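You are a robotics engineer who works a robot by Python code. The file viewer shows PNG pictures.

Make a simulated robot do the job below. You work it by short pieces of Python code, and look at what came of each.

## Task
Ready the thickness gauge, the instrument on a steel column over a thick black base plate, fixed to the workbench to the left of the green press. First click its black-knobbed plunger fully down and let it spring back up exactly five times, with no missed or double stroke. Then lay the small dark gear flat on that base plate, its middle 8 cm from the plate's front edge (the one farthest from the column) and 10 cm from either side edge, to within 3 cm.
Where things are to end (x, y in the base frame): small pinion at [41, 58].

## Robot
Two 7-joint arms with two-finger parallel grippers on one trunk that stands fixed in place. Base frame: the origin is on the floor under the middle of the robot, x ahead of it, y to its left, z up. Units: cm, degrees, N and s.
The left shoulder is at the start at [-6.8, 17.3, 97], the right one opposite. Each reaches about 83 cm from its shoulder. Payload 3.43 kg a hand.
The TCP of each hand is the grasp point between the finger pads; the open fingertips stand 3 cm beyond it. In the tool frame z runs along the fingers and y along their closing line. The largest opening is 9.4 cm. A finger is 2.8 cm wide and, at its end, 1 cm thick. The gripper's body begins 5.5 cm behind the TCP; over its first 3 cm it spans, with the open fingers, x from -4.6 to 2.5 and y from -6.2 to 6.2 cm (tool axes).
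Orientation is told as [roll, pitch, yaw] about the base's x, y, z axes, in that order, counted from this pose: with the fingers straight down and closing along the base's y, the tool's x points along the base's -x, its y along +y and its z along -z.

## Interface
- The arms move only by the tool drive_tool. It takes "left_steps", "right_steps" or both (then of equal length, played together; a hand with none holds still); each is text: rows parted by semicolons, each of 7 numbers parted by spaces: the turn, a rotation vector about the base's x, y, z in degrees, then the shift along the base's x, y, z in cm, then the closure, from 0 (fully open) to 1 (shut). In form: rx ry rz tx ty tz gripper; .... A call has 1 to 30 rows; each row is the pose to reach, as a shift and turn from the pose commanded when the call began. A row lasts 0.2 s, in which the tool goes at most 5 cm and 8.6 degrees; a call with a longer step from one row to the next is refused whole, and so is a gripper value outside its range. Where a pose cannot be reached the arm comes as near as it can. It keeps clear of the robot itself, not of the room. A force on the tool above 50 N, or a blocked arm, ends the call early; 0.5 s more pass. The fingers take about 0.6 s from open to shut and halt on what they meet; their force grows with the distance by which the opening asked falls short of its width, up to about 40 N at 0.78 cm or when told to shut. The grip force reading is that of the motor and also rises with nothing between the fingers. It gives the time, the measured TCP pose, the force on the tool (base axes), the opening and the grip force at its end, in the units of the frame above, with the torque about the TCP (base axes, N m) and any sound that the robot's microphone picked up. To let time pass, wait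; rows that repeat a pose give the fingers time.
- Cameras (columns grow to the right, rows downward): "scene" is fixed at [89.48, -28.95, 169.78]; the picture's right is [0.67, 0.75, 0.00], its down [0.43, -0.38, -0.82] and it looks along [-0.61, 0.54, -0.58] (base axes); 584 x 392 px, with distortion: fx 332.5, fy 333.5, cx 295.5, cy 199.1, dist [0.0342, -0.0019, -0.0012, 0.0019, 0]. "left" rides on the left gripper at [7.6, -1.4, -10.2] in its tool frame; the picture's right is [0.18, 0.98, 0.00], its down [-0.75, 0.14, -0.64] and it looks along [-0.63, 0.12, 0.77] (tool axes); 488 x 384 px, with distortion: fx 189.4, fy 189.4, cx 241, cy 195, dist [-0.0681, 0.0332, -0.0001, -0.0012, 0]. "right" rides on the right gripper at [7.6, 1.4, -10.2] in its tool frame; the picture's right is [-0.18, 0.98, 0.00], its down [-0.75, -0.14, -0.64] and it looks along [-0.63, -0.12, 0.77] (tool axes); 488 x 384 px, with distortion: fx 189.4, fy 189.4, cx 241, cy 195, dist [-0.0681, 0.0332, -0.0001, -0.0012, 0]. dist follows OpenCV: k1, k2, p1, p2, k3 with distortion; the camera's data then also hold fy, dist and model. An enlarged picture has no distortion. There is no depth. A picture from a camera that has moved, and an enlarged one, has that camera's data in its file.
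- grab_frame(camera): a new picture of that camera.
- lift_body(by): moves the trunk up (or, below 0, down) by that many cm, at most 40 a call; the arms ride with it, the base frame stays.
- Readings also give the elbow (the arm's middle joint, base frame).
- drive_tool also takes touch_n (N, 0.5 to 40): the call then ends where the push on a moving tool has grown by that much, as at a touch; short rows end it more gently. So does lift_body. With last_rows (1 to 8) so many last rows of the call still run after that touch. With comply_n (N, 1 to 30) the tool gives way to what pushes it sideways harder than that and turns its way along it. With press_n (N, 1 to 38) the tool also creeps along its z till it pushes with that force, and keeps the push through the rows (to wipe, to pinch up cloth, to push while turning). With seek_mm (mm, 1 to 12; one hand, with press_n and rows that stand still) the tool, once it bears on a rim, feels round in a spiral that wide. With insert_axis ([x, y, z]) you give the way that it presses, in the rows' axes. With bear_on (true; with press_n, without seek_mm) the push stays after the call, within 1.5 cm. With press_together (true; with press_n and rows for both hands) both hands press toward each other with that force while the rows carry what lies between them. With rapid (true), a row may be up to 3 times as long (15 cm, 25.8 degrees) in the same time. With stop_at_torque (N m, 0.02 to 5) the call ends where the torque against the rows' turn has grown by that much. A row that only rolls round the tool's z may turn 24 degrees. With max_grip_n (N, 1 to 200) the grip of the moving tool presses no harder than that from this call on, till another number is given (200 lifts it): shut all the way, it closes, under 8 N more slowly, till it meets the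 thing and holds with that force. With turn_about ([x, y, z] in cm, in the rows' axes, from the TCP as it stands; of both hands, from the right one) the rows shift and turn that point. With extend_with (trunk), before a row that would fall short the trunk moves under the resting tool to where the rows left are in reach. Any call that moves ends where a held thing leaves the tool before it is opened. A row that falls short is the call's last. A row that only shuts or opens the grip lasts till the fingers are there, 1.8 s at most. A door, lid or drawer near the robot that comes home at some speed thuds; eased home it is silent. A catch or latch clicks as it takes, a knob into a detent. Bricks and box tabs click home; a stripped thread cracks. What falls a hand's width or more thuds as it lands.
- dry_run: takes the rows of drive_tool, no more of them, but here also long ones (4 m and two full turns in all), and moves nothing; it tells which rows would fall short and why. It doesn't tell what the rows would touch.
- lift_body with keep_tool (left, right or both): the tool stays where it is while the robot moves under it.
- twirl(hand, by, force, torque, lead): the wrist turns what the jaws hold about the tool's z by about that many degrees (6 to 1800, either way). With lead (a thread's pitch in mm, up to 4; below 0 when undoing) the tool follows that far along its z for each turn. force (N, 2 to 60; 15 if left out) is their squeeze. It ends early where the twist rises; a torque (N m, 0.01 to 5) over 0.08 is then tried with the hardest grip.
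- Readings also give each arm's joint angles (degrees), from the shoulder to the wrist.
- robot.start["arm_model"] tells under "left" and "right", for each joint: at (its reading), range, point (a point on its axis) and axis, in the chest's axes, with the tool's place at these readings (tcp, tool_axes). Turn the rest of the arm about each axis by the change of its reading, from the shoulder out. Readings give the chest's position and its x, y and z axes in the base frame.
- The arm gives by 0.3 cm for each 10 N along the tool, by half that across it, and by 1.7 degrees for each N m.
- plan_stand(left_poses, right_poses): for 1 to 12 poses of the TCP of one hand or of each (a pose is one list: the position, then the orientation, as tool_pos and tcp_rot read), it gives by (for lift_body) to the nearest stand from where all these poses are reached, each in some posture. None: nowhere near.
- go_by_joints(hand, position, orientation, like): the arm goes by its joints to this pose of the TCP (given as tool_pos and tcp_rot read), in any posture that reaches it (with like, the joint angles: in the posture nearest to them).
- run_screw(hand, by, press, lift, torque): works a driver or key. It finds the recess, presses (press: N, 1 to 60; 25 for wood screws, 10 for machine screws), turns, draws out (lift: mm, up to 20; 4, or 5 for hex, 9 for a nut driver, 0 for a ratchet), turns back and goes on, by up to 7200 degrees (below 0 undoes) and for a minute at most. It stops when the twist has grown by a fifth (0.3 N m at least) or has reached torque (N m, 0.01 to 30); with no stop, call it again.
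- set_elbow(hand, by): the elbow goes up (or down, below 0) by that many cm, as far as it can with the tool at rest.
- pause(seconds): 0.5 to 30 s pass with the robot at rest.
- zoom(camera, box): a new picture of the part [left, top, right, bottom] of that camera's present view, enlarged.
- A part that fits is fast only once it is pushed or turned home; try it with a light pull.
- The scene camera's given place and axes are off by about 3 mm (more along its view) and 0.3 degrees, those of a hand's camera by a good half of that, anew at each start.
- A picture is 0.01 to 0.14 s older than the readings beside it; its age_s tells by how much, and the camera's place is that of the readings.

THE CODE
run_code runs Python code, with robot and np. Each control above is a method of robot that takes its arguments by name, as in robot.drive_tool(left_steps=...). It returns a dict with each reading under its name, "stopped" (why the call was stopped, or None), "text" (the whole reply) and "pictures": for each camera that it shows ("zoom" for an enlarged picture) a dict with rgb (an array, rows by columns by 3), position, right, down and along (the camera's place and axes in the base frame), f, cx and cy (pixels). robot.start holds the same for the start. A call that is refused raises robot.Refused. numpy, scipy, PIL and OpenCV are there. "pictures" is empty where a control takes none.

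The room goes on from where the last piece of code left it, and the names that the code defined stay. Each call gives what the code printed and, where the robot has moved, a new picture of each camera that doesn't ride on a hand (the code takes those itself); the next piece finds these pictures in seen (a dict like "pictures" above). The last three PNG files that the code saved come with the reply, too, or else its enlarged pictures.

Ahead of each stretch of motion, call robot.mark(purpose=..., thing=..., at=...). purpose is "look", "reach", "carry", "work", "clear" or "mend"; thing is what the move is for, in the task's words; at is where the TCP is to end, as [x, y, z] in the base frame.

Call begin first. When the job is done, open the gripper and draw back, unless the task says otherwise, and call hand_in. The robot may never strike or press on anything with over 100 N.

Request:
begin()

```text
The code runs in /workdir/runs/start0.
time: 0.0
left_tool_pos: [1.79, 43.29, 120.06]
left_tcp_rot: [0.0, 0.0, 0.1]
left_wrist_force: [-0.4, 0.2, 1.2]
left_moment: [-0.01, 0.01, -0.01]
left_finger_gap: 9.4
left_grasp_force: 0.1
left_joint angles: [61.1, -29.5, -5.7, 82.2, -1.9, 105.1, -69.2]
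left_elbow: [-8.15, 17.2, 129.24]
right_tool_pos: [28.65, -17.36, 120.05]
right_tcp_rot: [0.1, 0.0, 0.0]
right_wrist_force: [0.8, 1.1, -0.4]
right_moment: [-0.02, 0.02, -0.01]
right_finger_gap: 9.4
right_grasp_force: 0.1
right_joint angles: [-24.2, 4.1, 7.6, 65.1, -24.3, 111.3, 21.3]
right_elbow: [3.59, -25.53, 126.97]
trunk travel left (down, up): [-24.9, 8.7]
chest position: [-9.79, -0.02, 97.61]
chest axes: [[0.9865, 0.0, -0.164], [0.0, 1.0, 0.0], [0.164, 0.0, 0.9865]]
at 0 s; pictures: scene
```

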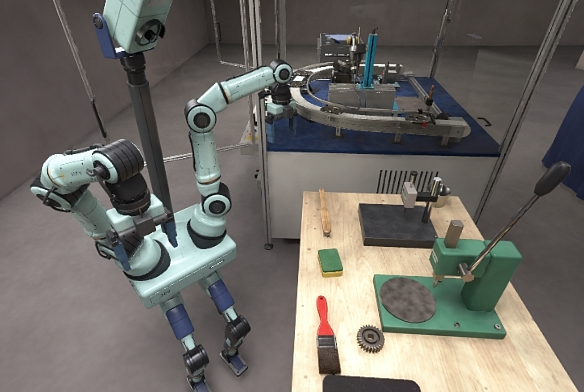

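```python
from PIL import Image
import cv2
print(robot.start.keys())
print(robot.start['arm_model'])
p=robot.start['pictures']['scene']
print({k:v for k,v in p.items() if k!='rgb'})
z1=robot.zoom(camera='scene',box=[350,160,470,260])
z2=robot.zoom(camera='scene',box=[330,300,420,370])
z3=robot.zoom(camera='scene',box=[280,140,584,392])
for i,z in enumerate([z1,z2,z3]):
    q=z['pictures']['zoom']; print({k:v for k,v in q.items() if k!='rgb'}, q['rgb'].shape)
    Image.fromarray(q['rgb']).save(f'z{i}.png')
```

```text
dict_keys(['stopped', 'text', 'time', 'left_tool_pos', 'left_tcp_rot', 'left_wrist_force', 'left_moment', 'left_finger_gap', 'left_grasp_force', 'left_joint angles', 'left_elbow', 'right_tool_pos', 'right_tcp_rot', 'right_wrist_force', 'right_moment', 'right_finger_gap', 'right_grasp_force', 'right_joint angles', 'right_elbow', 'trunk travel left (down, up)', 'chest position', 'chest axes', 'pictures', 'arm_model'])
{'left': {'at': [61.15, -29.52, -5.66, 82.2, -1.92, 105.1, -69.16], 'range': [[-129.0, 129.0], [-84.0, 118.0], [-147.0, 147.0], [2.0, 147.0], [-164.0, 164.0], [-115.0, 115.0], [-172.0, 172.0]], 'point': [[3.0, 11.92, -14.85], [3.0, 17.34, 0.0], [0.7, 16.31, 9.34], [-3.49, 17.18, 31.78], [-1.66, 24.95, 38.07], [4.33, 43.21, 44.41], [5.48, 43.21, 37.51]], 'axis': [[0.0, 0.3429, 0.9394], [-0.8759, 0.4533, -0.1655], [0.2378, 0.107, -0.9654], [-0.913, 0.3638, -0.1846], [-0.2962, -0.9023, -0.3134], [-0.9219, 0.3558, -0.1532], [-0.164, 0.0, 0.9865]], 'slides': [False, False, False, False, False, False, False], 'tcp': [7.69, 43.21, 24.19], 'tool_axes': [[-0.9865, 0.0, -0.164], [0.0, 1.0, 0.0], [0.164, 0.0, -0.9865]]}, 'right': {'at': [-24.2, 4.14, 7.64, 65.09, -24.26, 111.33, 21.32], 'range': [[-129.0, 129.0], [-84.0, 118.0], [-147.0, 147.0], [2.0, 147.0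], [-164.0, 164.0], [-115.0, 115.0], [-172.0, 172.0]], 'point': [[3.0, -11.92, -14.85], [3.0, -17.34, 0.0], [3.64, -20.38, 9.16], [8.13, -25.63, 30.94], [14.66, -24.2, 38.59], [30.77, -17.35, 48.74], [31.92, -17.35, 41.84]], 'axis': [[0.0, 0.3429, -0.9394], [-0.4099, 0.8568, 0.3128], [0.0659, -0.3142, 0.9471], [-0.5271, 0.7949, 0.3004], [0.7962, 0.3384, 0.5016], [-0.3585, 0.9316, -0.0595], [0.1644, 0.0002, -0.9864]], 'slides': [False, False, False, False, False, False, False], 'tcp': [34.14, -17.34, 28.52], 'tool_axes': [[-0.9864, 0.0001, -0.1644], [0.0001, 1.0, 0.0002], [0.1644, 0.0002, -0.9864]]}}
{'position': array([ 89.48, -28.95, 169.78]), 'right': array([0.6669, 0.7451, 0.    ]), 'down': array([ 0.4298, -0.3847, -0.8169]), 'along': array([-0.6087,  0.5448, -0.5768]), 'f': 332.5, 'cx': 295.5, 'cy': 199.1, 'fy': 333.5, 'dist': array([ 0.0342, -0.0019, -0.0012,  0.0019,  0.    ]), 'model': 'radial', 'age_s': 0.073}
{'position': array([ 89.48, -28.95, 169.78]), 'right': array([0.6669, 0.7451, 0.    ]), 'down': array([ 0.4298, -0.3847, -0.8169]), 'along': array([-0.6087,  0.5448, -0.5768]), 'f': 1308.9, 'cx': -154.3, 'cy': 153.0, 'age_s': 0.073} (391, 584, 3)
{'position': array([ 89.48, -28.95, 169.78]), 'right': array([0.6669, 0.7451, 0.    ]), 'down': array([ 0.4298, -0.3847, -0.8169]), 'along': array([-0.6087,  0.5448, -0.5768]), 'f': 1879.9, 'cx': -152.9, 'cy': -564.6, 'age_s': 0.073} (391, 584, 3)
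{'position': array([ 89.48, -28.95, 169.78]), 'right': array([0.6669, 0.7451, 0.    ]), 'down': array([ 0.4298, -0.3847, -0.8169]), 'along': array([-0.6087,  0.5448, -0.5768]), 'f': 521.9, 'cx': 125.0, 'cy': 92.2, 'age_s': 0.073} (391, 584, 3)
at 0 s; pictures: z0.png, z1.png, z2.png
```

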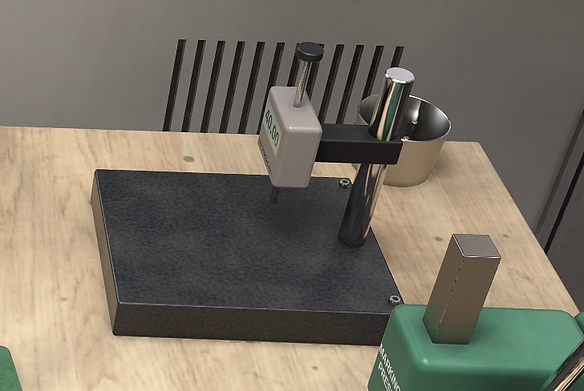

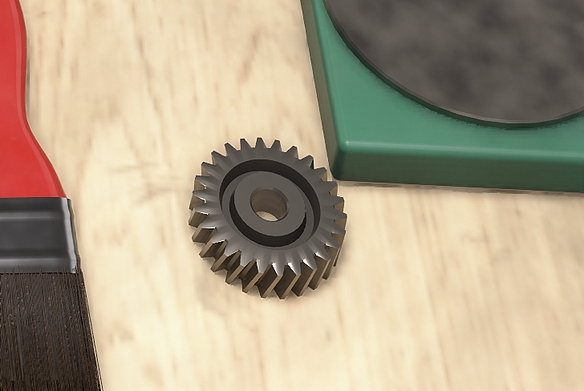

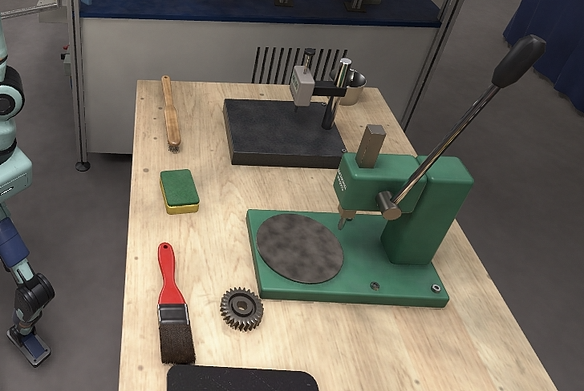

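```python
L0=robot.grab_frame(camera='left')['pictures']['left']
R0=robot.grab_frame(camera='right')['pictures']['right']
S0=robot.grab_frame(camera='scene')['pictures']['scene']
for n,q in [('L',L0),('R',R0),('S',S0)]:
    print({k:v for k,v in q.items() if k!='rgb'})
    Image.fromarray(q['rgb']).resize((q['rgb'].shape[1]*2,q['rgb'].shape[0]*2),Image.LANCZOS).save(n+'.png')
```

```text
{'position': array([ -5.89,  41.78, 130.38]), 'right': array([-1.838e-01,  9.830e-01,  7.000e-04]), 'down': array([0.7534, 0.1404, 0.6424]), 'along': array([ 0.6313,  0.1186, -0.7664]), 'f': 189.4, 'cx': 241.0, 'cy': 195.0, 'fy': 189.4, 'dist': array([-0.0681,  0.0332, -0.0001, -0.0012,  0.    ]), 'model': 'radial', 'age_s': 0.019}
{'position': array([ 20.99, -15.86, 130.26]), 'right': array([ 0.1851,  0.9827, -0.0019]), 'down': array([ 0.7534, -0.1407,  0.6423]), 'along': array([ 0.6309, -0.1203, -0.7665]), 'f': 189.4, 'cx': 241.0, 'cy': 195.0, 'fy': 189.4, 'dist': array([-0.0681,  0.0332, -0.0001, -0.0012,  0.    ]), 'model': 'radial', 'age_s': 0.042}
{'position': array([ 89.48, -28.95, 169.78]), 'right': array([0.6669, 0.7451, 0.    ]), 'down': array([ 0.4298, -0.3847, -0.8169]), 'along': array([-0.6087,  0.5448, -0.5768]), 'f': 332.5, 'cx': 295.5, 'cy': 199.1, 'fy': 333.5, 'dist': array([ 0.0342, -0.0019, -0.0012,  0.0019,  0.    ]), 'model': 'radial', 'age_s': 0.073}
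at 0 s; pictures: L.png, R.png, S.png
```

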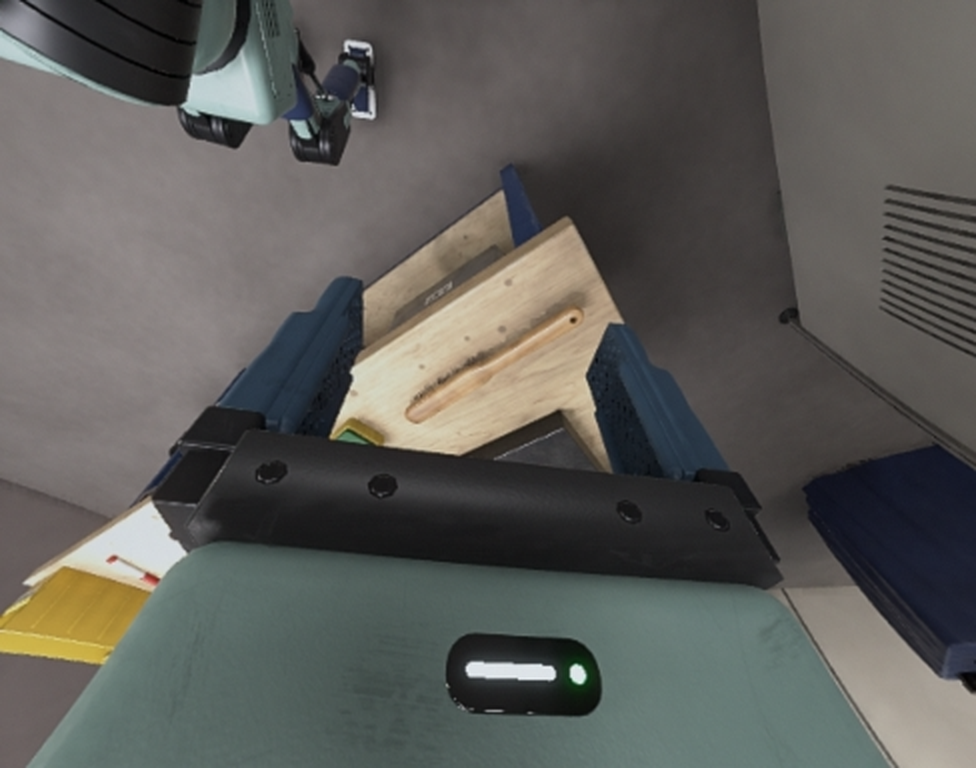

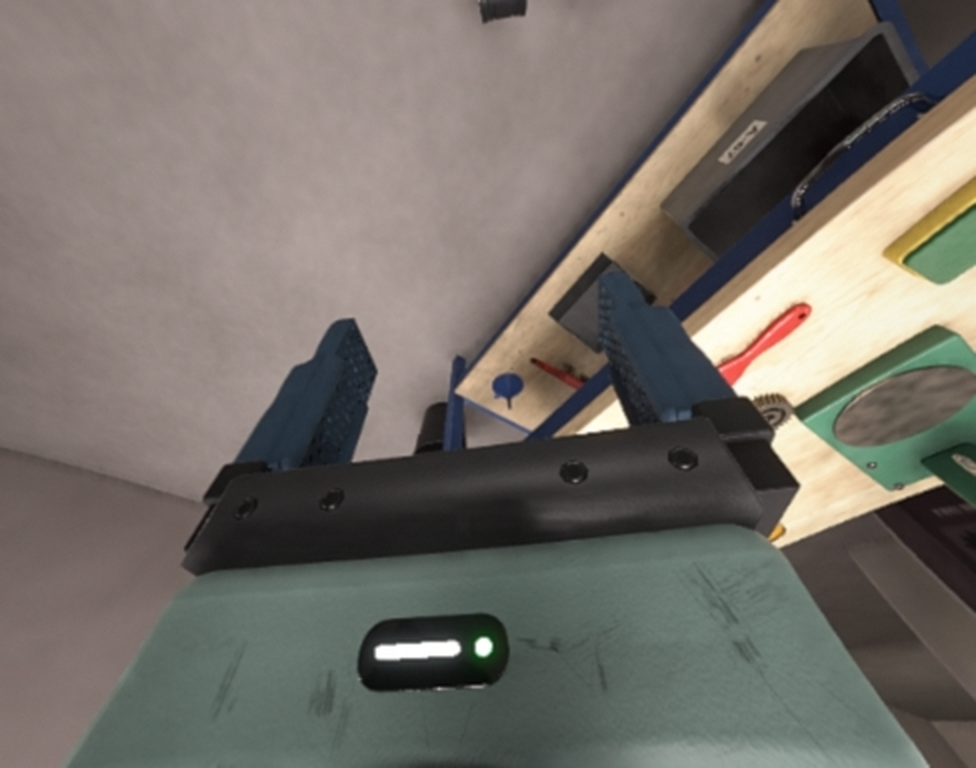

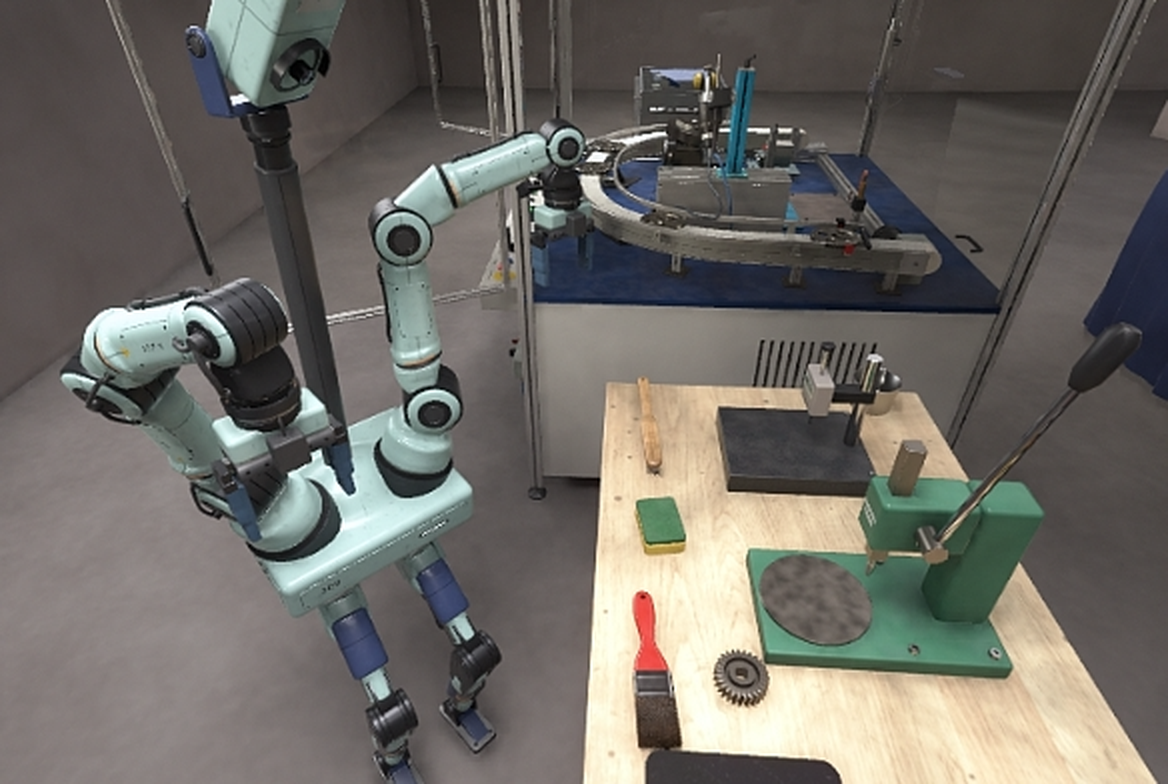

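```python
def ray(p,u,v):
    fx=p['f']; fy=p.get('fy',fx)
    if 'dist' in p and p['dist'] is not None:
        K=np.array([[fx,0,p['cx']],[0,fy,p['cy']],[0,0,1.]])
        x,y=cv2.undistortPoints(np.array([[[u,v]]],float),K,np.array(p['dist'],float)).ravel()
    else:
        x,y=(u-p['cx'])/fx,(v-p['cy'])/fy
    d=x*np.array(p['right'])+y*np.array(p['down'])+np.array(p['along'])
    return np.array(p['position'],float),d/np.linalg.norm(d)
def atz(p,u,v,z):
    o,d=ray(p,u,v); return o+d*(z-o[2])/d[2]
def tri(*obs):
    A=np.zeros((3,3));b=np.zeros(3);rs=[]
    for p,u,v in obs:
        o,d=ray(p,u,v);M=np.eye(3)-np.outer(d,d);A+=M;b+=M@o;rs.append((o,M))
    x=np.linalg.solve(A,b)
    return x.round(2),[round(float(np.linalg.norm(M@(x-o))),2) for o,M in rs]
def proj(p,X):
    X=np.array(X,float)-p['position']
    x=X@p['right']/(X@p['along']);y=X@p['down']/(X@p['along'])
    fx=p['f']; fy=p.get('fy',fx)
    if 'dist' in p:
        k1,k2,p1,p2,k3=p['dist'];r2=x*x+y*y;c=1+k1*r2+k2*r2*r2
        x,y=x*c+2*p1*x*y+p2*(r2+2*x*x),y*c+p1*(r2+2*y*y)+2*p2*x*y
    return np.array([fx*x+p['cx'],fy*y+p['cy']])
def zoom(cam,box,name=None):
    q=robot.zoom(camera=cam,box=box)['pictures']['zoom']
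    if name: Image.fromarray(q['rgb']).save(name+'.png')
    return q
Z1,Z2,Z3=[z['pictures']['zoom'] for z in (z1,z2,z3)]
print('table corner',tri((L0,569/2,217/2),(Z3,135,80)))
print('brush hole',tri((L0,573/2,319/2),(Z3,167,78)))
print('plate corner top',tri((L0,563/2,428/2),(Z1,97,170)))
print('plate corner bottom',tri((L0,560/2,411/2),(Z1,91,198)))
print('red hole',tri((R0,802/2,314/2),(Z3,166,249)))
print('gear',tri((R0,770/2,412/2),(Z2,269,203)))
ZL=zoom('left',[220,150,340,250],'a')
ZR=zoom('right',[350,140,488,250],'b')
```

```text
table corner (array([ 3.02, 52.32, 90.19]), [0.17, 0.17])
brush hole (array([12.18, 55.12, 94.15]), [0.13, 0.13])
plate corner top (array([28.31, 59.25, 94.22]), [0.25, 0.25])
plate corner bottom (array([28.19, 59.23, 90.81]), [0.39, 0.39])
red hole (array([48.63, 17.66, 91.12]), [0.05, 0.05])
gear (array([65.05, 18.78, 91.2 ]), [0.15, 0.15])
at 0 s; pictures: a.png, b.png
```

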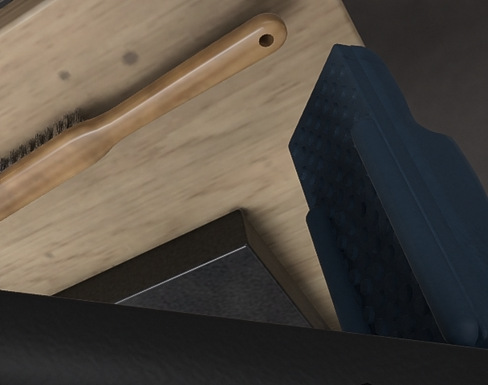

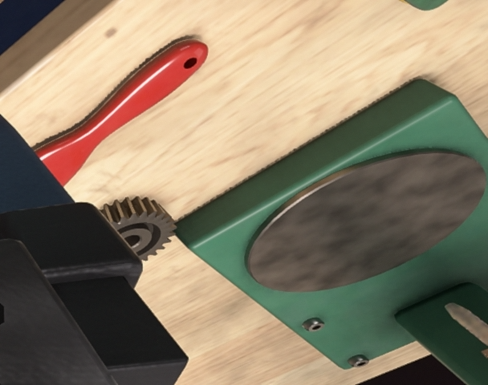

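```python
print('plate top',tri((ZL,246,244.5),(Z1,97,170)))
print('plate bottom',tri((ZL,242,208),(Z1,91,198)))
print('gear',tri((ZR,130,243),(Z2,269,203)))
print('red',tri((ZR,190,63),(Z3,166,249)))
print('green corner bot',tri((ZR,175,224),(Z2,333,181)))
for zt in (94,):
    c=[atz(Z1,*uv,zt) for uv in [(97,170),(118,302),(350,177),(400,313)]]
    print(np.round(c,1)); print(np.linalg.norm(c[0]-c[1]),np.linalg.norm(c[0]-c[2]))
ZK=zoom('scene',[390,165,450,220],'a')
ZP=zoom('scene',[400,140,584,340],'b')
print({k:v for k,v in ZK.items() if k!='rgb'})
```

```text
plate top (array([28.3 , 59.26, 94.19]), [0.23, 0.23])
plate bottom (array([28.  , 59.41, 90.54]), [0.31, 0.31])
gear (array([65.38, 18.13, 92.22]), [0.17, 0.17])
red (array([48.75, 17.52, 91.33]), [0.06, 0.06])
green corner bot (array([65.97, 22.78, 90.15]), [0.03, 0.03])
[[28.2 59.1 94. ]
 [41.8 45.3 94. ]
 [45.4 76.7 94. ]
 [58.8 62.1 94. ]]
19.463718068091417 24.595883658573253
{'position': array([ 89.48, -28.95, 169.78]), 'right': array([0.6669, 0.7451, 0.    ]), 'down': array([ 0.4298, -0.3847, -0.8169]), 'along': array([-0.6087,  0.5448, -0.5768]), 'f': 2383.0, 'cx': -593.2, 'cy': 242.2, 'age_s': 0.073}
at 0 s; pictures: a.png, b.png
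```

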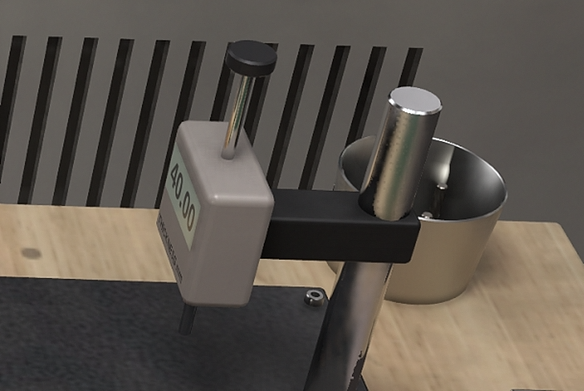

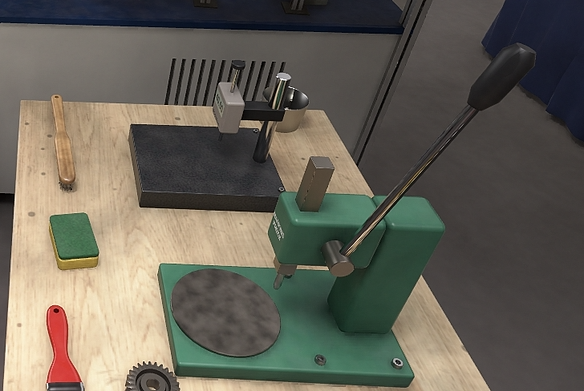

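```python
def atplane(p,u,v,P,n):
    o,d=ray(p,u,v); n=np.array(n,float); return o+d*((np.array(P)-o)@n)/(d@n)
mid=(c[0]+c[1])/2; nn=(c[1]-c[0]); nn/=np.linalg.norm(nn); uu=np.array([-nn[1],nn[0],0])
print(mid,nn,uu)
for name,(p,u,v) in dict(knobtop=(ZK,253,52),stem_body=(ZK,229,157),tip=(ZK,185,332),coltop=(ZK,415,99),colbase=(Z1,351,239)).items():
    X=atplane(p,u,v,mid,nn); print(name,X.round(2),round((X-mid)@uu,2))
print('colbase z94',atz(Z1,351,239,94))
# press
g=[atz(ZP,*uv,93) for uv in [(160,264),(176,373),(414,375)]]
print(np.round(g,1))
gm=(g[0]+g[1])/2
for name,(u,v) in dict(ram=(322,162),top=(410,210)).items():
    print(name,atplane(ZP,u,v,gm,nn).round(1))
for off in (5,7):
  for name,(u,v) in dict(hub=(342,268),knob=(520,50),knob0=(475,102)).items():
    print(name,atplane(ZP,u,v,gm+nn*off,nn).round(1))
for z in (92,92.5):
  print([atz(Z2,*uv,z).round(2) for uv in [(269,203),(190,205),(346,205),(262,138),(275,272)]])
```

```text
[35.01809725 52.2073675  94.        ] [ 0.70145089 -0.71271779  0.        ] [0.71271779 0.70145089 0.        ]
knobtop [ 45.33  62.36 114.18] 14.47
stem_body [ 45.36  62.39 108.46] 14.51
tip [45.28 62.31 98.11] 14.4
coltop [ 50.87  67.81 111.96] 22.25
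colbase [50.79 67.73 94.26] 22.13
colbase z94 [50.65640837 68.06796812 94.        ]
[[53.7 35.  93. ]
 [66.6 21.4 93. ]
 [87.3 44.2 93. ]]
ram [ 69.9  37.8 121.5]
top [ 78.6  46.4 114.6]
hub [ 76.2  37.1 109.4]
knob [ 81.5  42.3 139.5]
knob0 [ 80.3  41.1 133.6]
hub [ 76.7  34.7 111.5]
knob [ 81.8  39.7 140.6]
knob0 [ 80.7  38.6 134.9]
[array([65.26, 18.46, 92.  ]), array([62.93, 15.71, 92.  ]), array([67.65, 20.99, 92.  ]), array([62.95, 20.91, 92.  ]), array([67.51, 15.98, 92.  ])]
[array([65.41, 18.16, 92.5 ]), array([63.1 , 15.42, 92.5 ]), array([67.79, 20.67, 92.5 ]), array([63.12, 20.59, 92.5 ]), array([67.65, 15.69, 92.5 ])]
at 0 s; pictures: none, as the robot has not moved
```

```python
from scipy.spatial.transform import Rotation as Rot
R_0=np.diag([-1.,1,-1])
def R_from_rpy(r): return Rot.from_euler('xyz',r,degrees=True).as_matrix()@R_0
def rpy_from_R(R): return Rot.from_matrix(R@R_0.T).as_euler('xyz',degrees=True)
def ps(l=None,r=None):
    kw={}
    if l: kw['left_poses']=[[float(x) for x in p] for p in l]
    if r: kw['right_poses']=[[float(x) for x in p] for p in r]
    try: return robot.plan_stand(**kw)['text']
    except robot.Refused as e: return 'REF '+str(e)
for pit in (0,-20,-30,-45,-60,-90):
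    print('plunger',pit,ps([[45.3,62.4,118,0,pit,42],[45.3,62.4,112,0,pit,42]]))
for pit in (0,-15,-30):
    print('gear L',pit,ps([[65.3,18.3,93.5,0,pit,0]]))
    print('gear R',pit,ps(r=[[65.3,18.3,93.5,0,pit,25]]))
    print('place L',pit,ps([[41,58,97.5,0,pit,42]]))
```

```text
plunger 0 by: None
plunger -20 by: None
plunger -30 by: None
plunger -45 by: None
plunger -60 by: None
plunger -90 by: 0.0
gear L 0 by: None
gear R 0 by: None
place L 0 by: None
gear L -15 by: None
gear R -15 by: None
place L -15 by: None
gear L -30 by: None
gear R -30 by: None
place L -30 by: 0.0
at 0 s; pictures: scene
```

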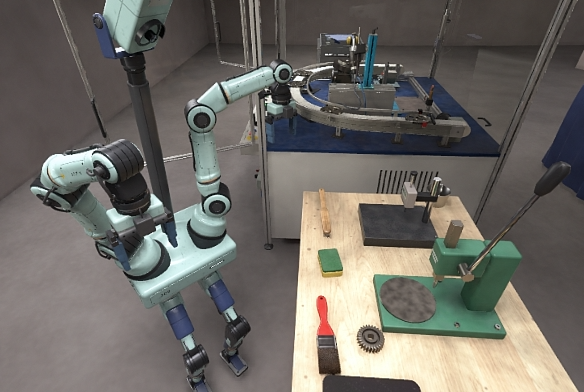

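```python
for pit in (-65,-70,-75,-80):
    print('plunger',pit,ps([[45.3,62.4,118,0,pit,42],[45.3,62.4,112,0,pit,42]]))
for pit in (-35,-40,-45,-50,-55,-60,-70):
    print('gear L',pit,ps([[65.3,18.3,92.5,0,pit,0]]),' R',ps(r=[[65.3,18.3,92.5,0,pit,25]]))
AM=robot.start['arm_model']
def fk(q,side='left',chest=None,full=False):
    m=AM[side]; R=np.eye(3); t=np.zeros(3); pts=[]
    for i in range(7):
        a=np.array(m['axis'][i]);a/=np.linalg.norm(a);p=np.array(m['point'][i])
        pts.append(R@p+t)
        Ri=Rot.from_rotvec(a*np.radians(q[i]-m['at'][i])).as_matrix()
        t=R@(p-Ri@p)+t; R=R@Ri
    st=chest or robot.start
    C=np.array(st['chest axes']).T; cp=np.array(st['chest position'])
    pos=C@(R@np.array(m['tcp'])+t)+cp
    Rt=C@R@np.array(m['tool_axes']).T
    if full: return pos,Rt,[C@p+cp for p in pts]
    return pos,Rt
print(fk(AM['left']['at'],full=True))
```

```text
plunger -65 by: 0.0
plunger -70 by: 0.0
plunger -75 by: 0.0
plunger -80 by: 0.0
gear L -35 by: None  R by: None
gear L -40 by: None  R by: None
gear L -45 by: 0.0  R by: None
gear L -50 by: 0.0  R by: None
gear L -55 by: 0.0  R by: None
gear L -60 by: 0.0  R by: None
gear L -70 by: 0.0  R by: None
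(array([  1.763345,  43.19    , 120.212275]), array([[-1.00007825e+00,  0.00000000e+00, -7.95252753e-19],
       [ 0.00000000e+00,  1.00000000e+00,  0.00000000e+00],
       [-7.95252753e-19,  0.00000000e+00, -1.00007825e+00]]), [array([-9.2659  , 11.9     , 82.468475]), array([-6.8305, 17.32  , 97.118 ]), array([ -7.56769,  16.29   , 106.70911]), array([ -8.020965,  17.16    , 129.53333 ]), array([ -5.18411 ,  24.93    , 135.438295]), array([  1.764785,  43.19    , 140.710345]), array([  1.76766 ,  43.19    , 133.714895])])
at 0 s; pictures: scene
```

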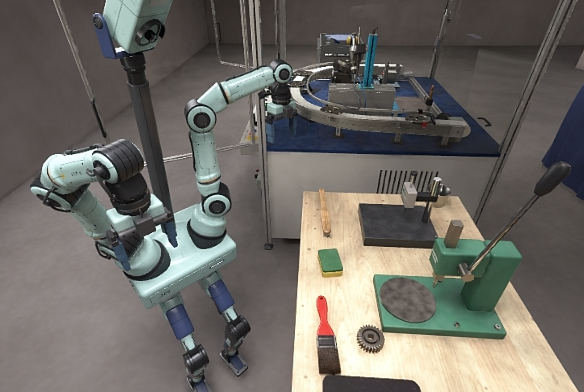

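```python
ZH=zoom('scene',[240,55,330,145],'a')
ZH2=zoom('scene',[80,150,220,280],'b')
ZG=zoom('scene',[290,270,450,392],'c')
```

```text
at 0 s; pictures: a.png, b.png, c.png
```

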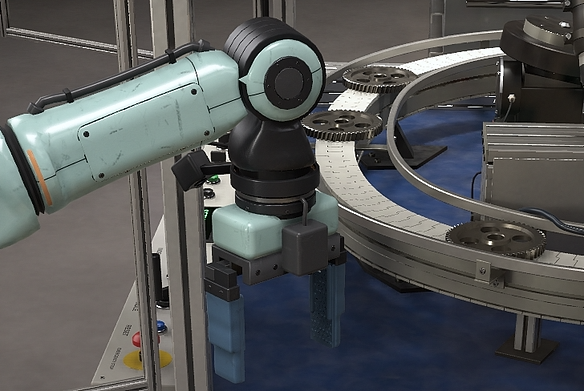

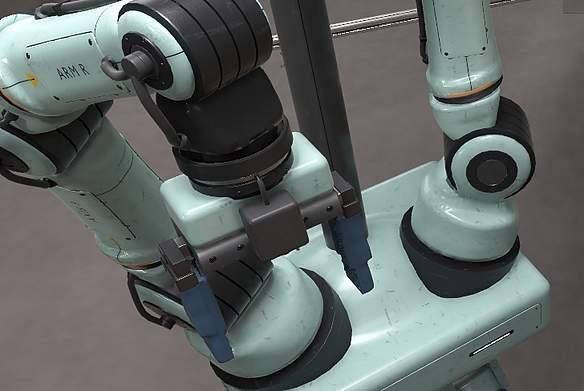

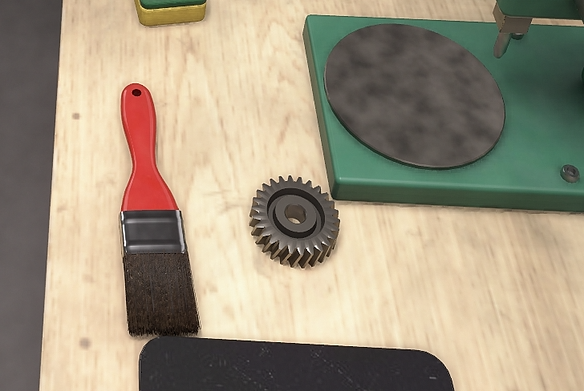

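```python
from scipy.optimize import least_squares
rng_=np.array(AM['left']['range'])
def Rtool(p,yaw,roll=0):
    return R_from_rpy([0,-p,yaw])@Rot.from_euler('z',roll,degrees=True).as_matrix()
def ik(P,R,q0,w=0.002,chest=None):
    q0=np.clip(np.array(q0,float),rng_[:,0]+1.01,rng_[:,1]-1.01)
    def f(q):
        p,r=fk(q,chest=chest)
        return np.r_[p-P,20*Rot.from_matrix(r@R.T).as_rotvec(),w*(q-q0)]
    s=least_squares(f,q0,bounds=(rng_[:,0]+1,rng_[:,1]-1))
    return s.x,np.linalg.norm(s.fun[:6])
sh=np.array([-6.83,17.32,97.1])
G=np.array([65.3,18.3,92.2])
for yaw in (0,15,25,35,45):
    for p in (45,50,55,60):
        R=Rtool(p,yaw); T=G-1.8*R[:,2]; W=T-20.5*R[:,2]
        print(yaw,p,T.round(1),round(np.linalg.norm(W-sh),1),ps([[*T,*rpy_from_R(R)]]),ps([[*T,*rpy_from_R(Rtool(p,yaw,180))]]), 'cam',(T+R@[7.6,-1.4,-10.2]).round(1))
print('brush',[atz(ZG,*uv,91).round(1) for uv in [(135,83),(120,210),(180,210),(128,335),(198,330)]])
print('edge',[atz(ZG,*uv,90.1).round(1) for uv in [(61,0),(39,385)]])
print('press top',[atz(ZG,*uv,92.9).round(1) for uv in [(305,16),(333,185),(580,192)]],[atz(ZG,*uv,90.1).round(1) for uv in [(332,201),(580,213)]])
print('mat',[atz(ZG,*uv,90.4).round(1) for uv in [(145,338),(445,350)]])
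```

```text
0 45 [64.  18.3 93.5] 57.4 by: 0.0 by: 0.0 cam [51.4 16.9 95.3]
0 50 [63.9 18.3 93.4] 55.9 by: 0.0 by: 0.0 cam [51.2 16.9 94.1]
0 55 [63.8 18.3 93.2] 54.4 by: 0.0 by: 0.0 cam [51.1 16.9 92.9]
0 60 [63.7 18.3 93.1] 53.2 by: 0.0 by: 0.0 cam [51.1 16.9 91.6]
15 45 [64.1 18.  93.5] 58.0 by: 0.0 by: 0.0 cam [52.3 13.4 95.3]
15 50 [64.  17.9 93.4] 56.5 by: 0.0 by: 0.0 cam [52.1 13.3 94.1]
15 55 [63.9 17.9 93.2] 55.2 by: 0.0 by: 0.0 cam [52.  13.3 92.9]
15 60 [63.8 17.9 93.1] 54.0 by: 0.0 by: 0.0 cam [52.  13.3 91.6]
25 45 [64.1 17.8 93.5] 59.1 by: 0.0 by: 0.0 cam [53.3 11.2 95.3]
25 50 [64.1 17.7 93.4] 57.8 by: 0.0 by: 0.0 cam [53.1 11.1 94.1]
25 55 [64.  17.7 93.2] 56.5 by: 0.0 by: 0.0 cam [53.  11.  92.9]
25 60 [63.9 17.6 93.1] 55.5 by: 0.0 by: 0.0 cam [53.  11.  91.6]
35 45 [64.3 17.6 93.5] 60.7 by: None by: None cam [54.8  9.2 95.3]
35 50 [64.2 17.5 93.4] 59.6 by: None by: None cam [54.6  9.1 94.1]
35 55 [64.1 17.5 93.2] 58.5 by: 0.0 by: 0.0 cam [54.5  9.  92.9]
35 60 [64.  17.4 93.1] 57.5 by: 0.0 by: 0.0 cam [54.5  9.  91.6]
45 45 [64.4 17.4 93.5] 62.8 by: None by: None cam [56.5  7.5 95.3]
45 50 [64.3 17.3 93.4] 61.8 by: None by: None cam [56.3  7.4 94.1]
45 55 [64.3 17.3 93.2] 60.9 by: None by: None cam [56.3  7.3 92.9]
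45 60 [64.2 17.2 93.1] 60.2 by: None by: None cam [56.3  7.3 91.6]
brush [array([47.3, 18.7, 91. ]), array([55.4,  8.8, 91. ]), array([58.6, 12.4, 91. ]), array([62.9,  2.2, 91. ]), array([66. ,  6.3, 91. ])]
edge [array([34.9, 21. , 90.1]), array([60.9, -4.7, 90.1])]
press top [array([53.5, 34.9, 92.9]), array([66. , 22.2, 92.9]), array([79.5, 36.3, 92.9])] [array([66. , 22.7, 90.1]), array([80. , 36.8, 90.1])]
mat [array([63.7,  3.2, 90.4]), array([78.8, 18.8, 90.4])]
at 0 s; pictures: scene
```

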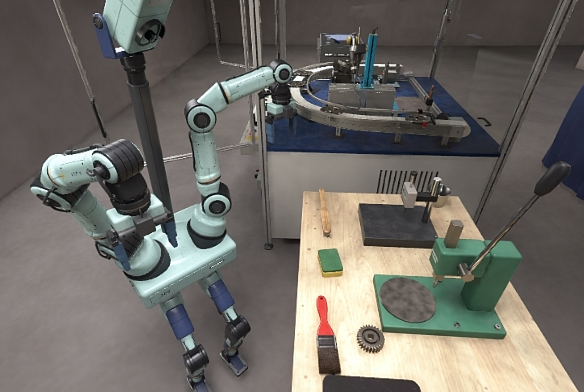

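```python
ZF=zoom('left',[270,145,390,255],'a')
st=robot.start
Rn=R_from_rpy(st['left_tcp_rot']); Pn=np.array(st['left_tool_pos'])
im=ZF['rgb'].copy()
im=cv2.resize(im,None,fx=2,fy=2,interpolation=cv2.INTER_CUBIC)
im=(255*(im/255.)**0.55).astype(np.uint8)
for x in (-1.4,-0.7,0,0.7,1.4):
    for z in (3,2,1,0,-1,-2,-3):
        u=proj(ZF,Pn+Rn@[x,4.7,z])*2+0.5
        cv2.circle(im,(int(u[0]),int(u[1])),2,(255,0,0) if z else (255,255,0),-1)
Image.fromarray(im).save('a.png')
def rowstr(rows): return '; '.join(' '.join(f'{v:.3f}' for v in r) for r in rows)
def rel(P0,R0,P,R,g): return [*Rot.from_matrix(R@R0.T).as_rotvec(degrees=True),*(np.array(P)-P0),g]
for yaw,p in [(25,45),(30,47),(33,48),(35,47),(35,50)]:
    R=Rtool(p,yaw); T=G-1.8*R[:,2]
    rows=[rel(Pn,Rn,[43,60,118],Rtool(90,42),1),rel(Pn,Rn,[40,35,112],Rtool(65,35),0),rel(Pn,Rn,T+[-5,-3,5],R,0),rel(Pn,Rn,T,R,0)]
    print(yaw,p,robot.dry_run(left_steps=rowstr(rows))['text'])
```

```text
25 45 every row is in reach
30 47 every row is in reach
33 48 every row is in reach
35 47 every row is in reach
35 50 every row is in reach
at 0 s; pictures: scene, a.png
```

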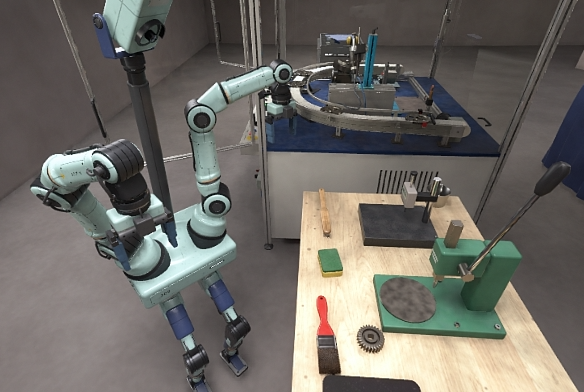

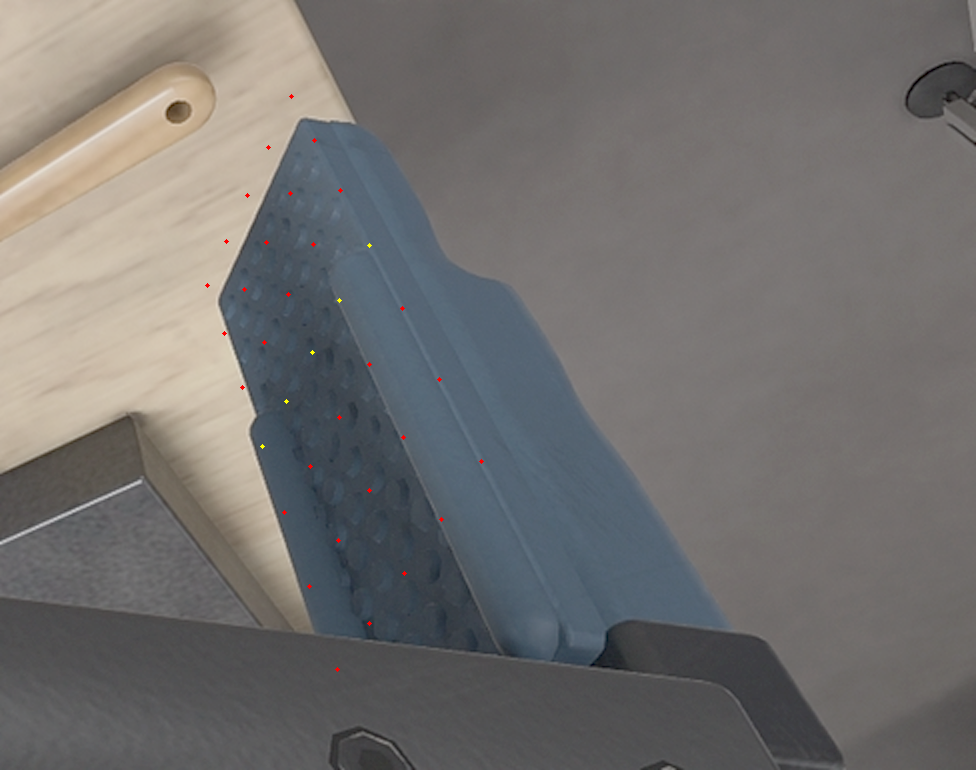

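```python
from scipy.spatial.transform import Slerp
cur=dict(P=Pn.copy(),R=Rn.copy(),g=0.0)
def ease(n):
    t=np.arange(1,n+1)/n; return 0.5-0.5*np.cos(np.pi*t)
def plan_line(P,R,g,n=None,vmax=4.5,wmax=8.0):
    P=np.array(P,float); d=np.linalg.norm(P-cur['P']); rv=Rot.from_matrix(R@cur['R'].T).as_rotvec(degrees=True)
    if n is None: n=max(2,int(np.ceil(1.57*max(d/vmax,np.linalg.norm(rv)/wmax))))
    return [[*(rv*s),*((P-cur['P'])*s),cur['g']+(g-cur['g'])*s] for s in ease(n)]
def show(r):
    print(r['stopped'],{k:r[k] for k in r if k.startswith('left') or k in('time','chest position')})
def run(rows,**kw):
    r=robot.drive_tool(left_steps=rowstr(rows),**kw)
    l=rows[-1]
    if r['stopped'] is None:
        cur['P']=cur['P']+np.array(l[3:6]); cur['R']=Rot.from_rotvec(l[:3],degrees=True).as_matrix()@cur['R']
    else:
        cur['P']=np.array(r['left_tool_pos'],float); cur['R']=R_from_rpy(r['left_tcp_rot'])
    cur['g']=l[6]
    return r
K=np.array([45.33,62.36,114.18])
Rk=Rtool(90,43)
Pk=K-0.8*Rk[:,2]+[0,0,1.4+2.0]
rows=plan_line(Pk,Rk,1.0)
print(len(rows),Pk)
d=robot.dry_run(left_steps=rowstr(rows))['text']; print(d)
if 'every row' in d:
    robot.mark(purpose='reach',thing='black-knobbed plunger of the thickness gauge',at=[float(x) for x in Pk])
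    r=run(rows); print(r['text'])
    L1=robot.grab_frame(camera='left')['pictures']['left']
    Image.fromarray(L1['rgb']).resize((976,768),Image.LANCZOS).save('a.png')
    ZK1=zoom('scene',[375,150,455,225],'b')
```

```text
20 [ 44.74491704  61.81440131 117.58      ]
every row is in reach
time: 4.4
left_tool_pos: [44.8, 61.55, 117.7]
left_tcp_rot: [77.0, -89.7, -33.9]
left_wrist_force: [-0.2, 0.3, -0.3]
left_moment: [-0.01, -0.01, 0.0]
left_finger_gap: 0.02
left_grasp_force: 31.1
left_joint angles: [44.5, 8.8, 16.1, 81.2, 25.7, -22.6, -39.4]
left_elbow: [4.29, 33.25, 123.28]
right_tool_pos: [28.66, -17.35, 120.05]
right_tcp_rot: [0.1, 0.0, 0.0]
right_wrist_force: [-0.1, 0.7, -0.7]
right_moment: [0.04, 0.02, 0.01]
right_finger_gap: 9.4
right_grasp_force: 0.0
right_joint angles: [-24.2, 4.1, 7.6, 65.3, -24.2, 111.2, 21.3]
right_elbow: [3.47, -25.73, 126.62]
left joints allow a turn about the tool's z of: [310.0, -320.0]
trunk travel left (down, up): [-24.9, 8.7]
chest position: [-9.77, -0.01, 97.66]
chest axes: [[0.9865, 0.0, -0.1638], [0.0, 1.0, -0.0001], [0.1638, 0.0001, 0.9865]]
at 4 s; pictures: scene, a.png, b.png
```

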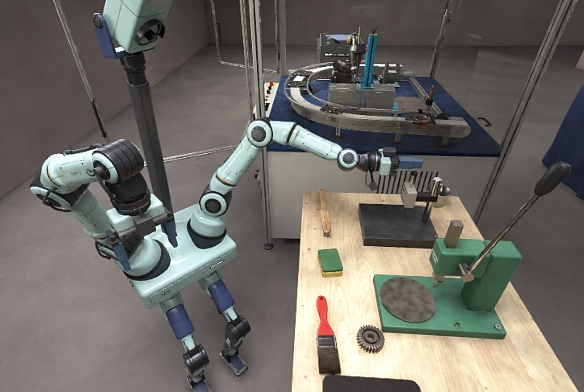

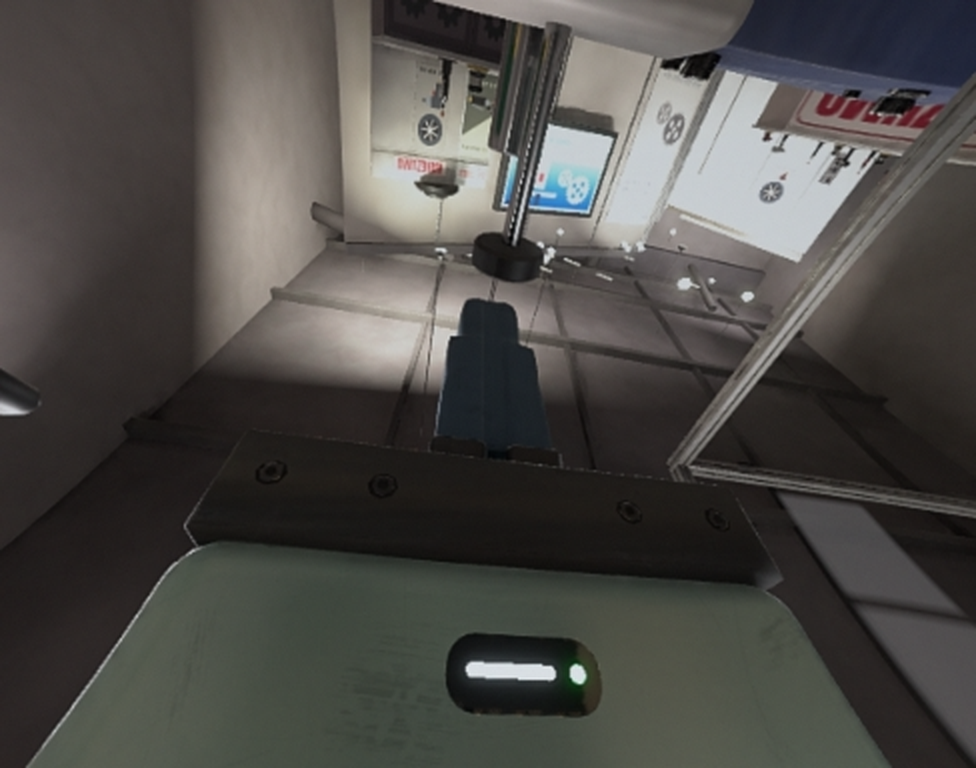

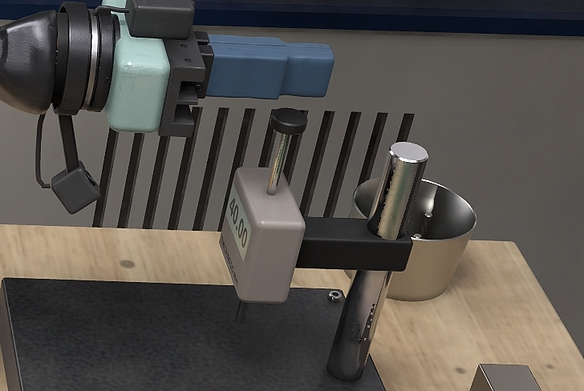

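```python
ZL1=zoom('left',[205,95,305,190],'a')
print(tri((L1,507/2,263/2),(ZK,253,52)))
Pm=np.array(r['left_tool_pos']);Rm=R_from_rpy(r['left_tcp_rot'])
im=(255*(ZL1['rgb']/255.)**0.6).astype(np.uint8).copy()
im=cv2.resize(im,None,fx=2,fy=2,interpolation=cv2.INTER_CUBIC)
for a in np.linspace(0,2*np.pi,24,endpoint=False):
    for dz,col in((0,(255,0,0)),(-0.8,(0,255,0))):
        u=proj(ZL1,K+[1.2*np.cos(a),1.2*np.sin(a),dz])*2+.5; cv2.circle(im,(int(u[0]),int(u[1])),2,col,-1)
for z in (3,2,1,0,-1):
    u=proj(ZL1,Pm+Rm@[1.4,0,z])*2+.5; cv2.circle(im,(int(u[0]),int(u[1])),2,(255,255,0),-1)
Image.fromarray(im).save('a.png')
```

```text
(array([ 45.32,  62.38, 114.15]), [0.01, 0.01])
at 4 s; pictures: a.png
```

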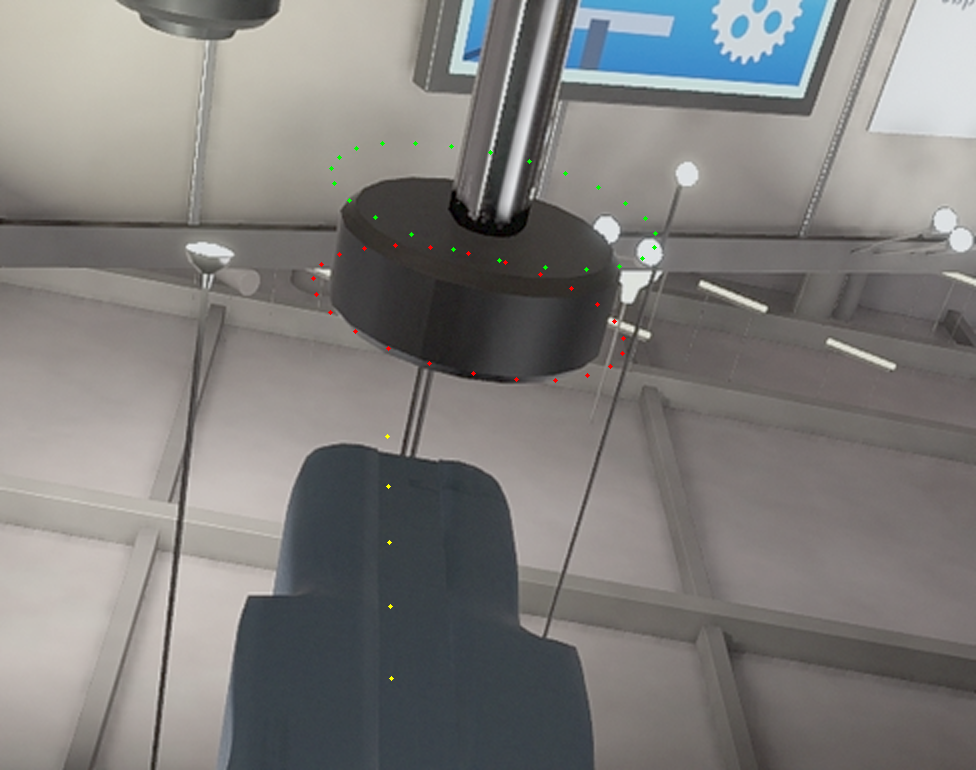

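```python
zs=list(np.arange(1,5)*-0.5)+list(-2-np.arange(1,15)*0.27)+[-5.95,-6.1,-6.22,-6.32]
rows=[[0,0,0,0,0,z,1] for z in zs]
robot.mark(purpose='work',thing='black-knobbed plunger of the thickness gauge',at=[float(Pk[0]),float(Pk[1]),float(Pk[2]+zs[-1])])
r=run(rows,touch_n=12); print(r['text'])
ZK2=zoom('scene',[375,160,455,235],'a')
L2=robot.grab_frame(camera='left')['pictures']['left']
Image.fromarray(L2['rgb'][::-1,::-1]).resize((976,768),Image.LANCZOS).save('b.png')
```

```text
time: 8.9
left_tool_pos: [44.62, 61.74, 111.67]
left_tcp_rot: [127.5, -89.5, -84.4]
left_wrist_force: [0.2, 2.8, 8.2]
left_moment: [0.06, 0.0, 0.0]
left_finger_gap: 0.02
left_grasp_force: 30.9
left_joint angles: [46.9, 12.3, 17.2, 87.6, 15.0, -31.5, -29.1]
left_elbow: [5.23, 33.95, 122.01]
right_tool_pos: [28.61, -17.39, 120.06]
right_tcp_rot: [0.1, 0.0, 0.0]
right_wrist_force: [0.6, 0.1, -0.1]
right_moment: [0.02, 0.01, -0.01]
right_finger_gap: 9.4
right_grasp_force: 0.1
right_joint angles: [-24.2, 4.1, 7.6, 65.3, -24.2, 111.2, 21.3]
right_elbow: [3.28, -25.69, 126.81]
left joints allow a turn about the tool's z of: [310.0, -320.0]
trunk travel left (down, up): [-24.9, 8.7]
chest position: [-9.74, 0.01, 97.53]
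chest axes: [[0.9866, 0.0, -0.1633], [0.0, 1.0, 0.0002], [0.1633, -0.0002, 0.9866]]
at 9 s; pictures: scene, a.png, b.png
```

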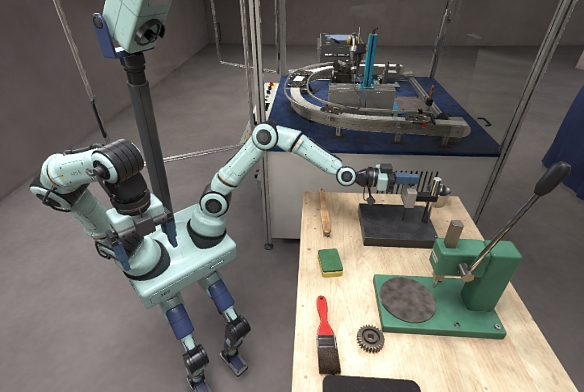

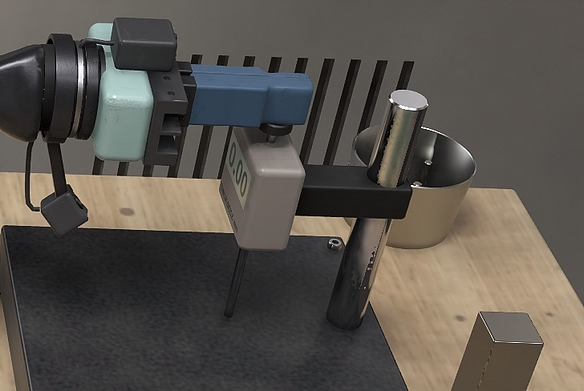

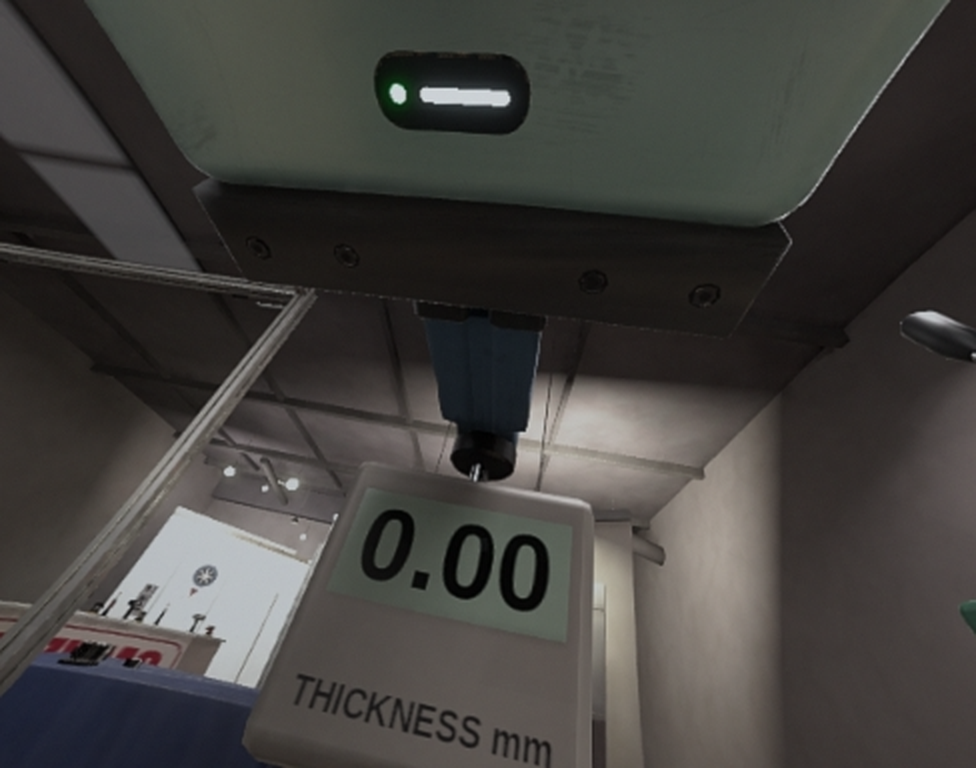

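```python
Pdn=cur['P'].copy(); Pup=Pdn+[0,0,5.3]
TH='black-knobbed plunger of the thickness gauge'
def fl(P): return [float(round(x,2)) for x in P]
robot.mark(purpose='work',thing=TH,at=fl(Pup))
r=run(plan_line(Pup,Rk,1,n=5)); print(r['text'])
q=zoom('scene',[375,160,455,235],'a')
```

```text
time: 10.5
left_tool_pos: [44.7, 61.68, 116.47]
left_tcp_rot: [73.6, -89.6, -30.4]
left_wrist_force: [0.6, -0.3, 0.7]
left_moment: [0.01, -0.04, -0.01]
left_finger_gap: 0.02
left_grasp_force: 31.0
left_joint angles: [44.2, 9.3, 15.3, 82.5, 22.8, -24.0, -36.3]
left_elbow: [4.51, 33.23, 123.23]
right_tool_pos: [28.65, -17.36, 120.06]
right_tcp_rot: [0.1, 0.0, 0.0]
right_wrist_force: [-1.0, 0.3, 0.1]
right_moment: [-0.02, -0.02, 0.0]
right_finger_gap: 9.4
right_grasp_force: 0.1
right_joint angles: [-24.2, 4.1, 7.6, 65.3, -24.2, 111.2, 21.3]
right_elbow: [3.4, -25.75, 126.59]
left joints allow a turn about the tool's z of: [310.0, -320.0]
trunk travel left (down, up): [-24.9, 8.7]
chest position: [-9.7, 0.03, 97.52]
chest axes: [[0.9865, 0.0, -0.1637], [0.0, 1.0, 0.0], [0.1637, 0.0, 0.9865]]
at 10 s; pictures: scene, a.png
```

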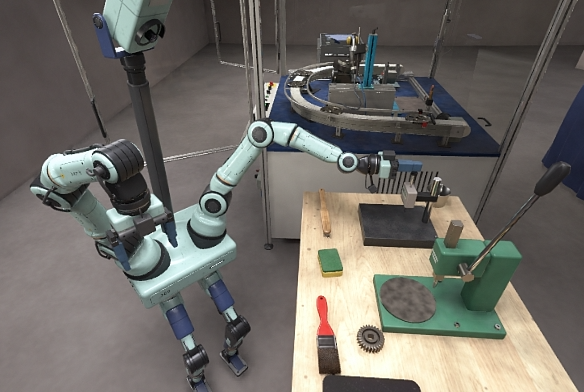

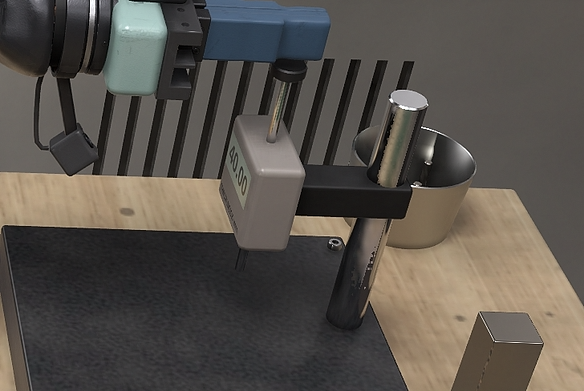

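```python
def disp():
    return zoom('scene',[395,175,425,220])['rgb'][:,170:420]
robot.mark(purpose='work',thing=TH,at=fl(Pdn))
r=run(plan_line(Pdn,Rk,1,n=8)); show(r)
Image.fromarray(disp()).save('a.png')
```

```text
None {'time': 12.3, 'left_tool_pos': [44.66, 61.58, 111.69], 'left_tcp_rot': [129.9, -89.5, -86.9], 'left_wrist_force': [1.5, 0.9, 6.1], 'left_moment': [0.03, -0.05, -0.03], 'left_finger_gap': 0.02, 'left_grasp_force': 30.7, 'left_joint angles': [45.9, 12.1, 16.1, 87.7, 14.8, -31.4, -28.5], 'left_elbow': [5.13, 34.44, 122.12], "left joints allow a turn about the tool's z of": [310.0, -320.0], 'chest position': [-9.72, 0.0, 97.53]}
at 12 s; pictures: scene, a.png
```

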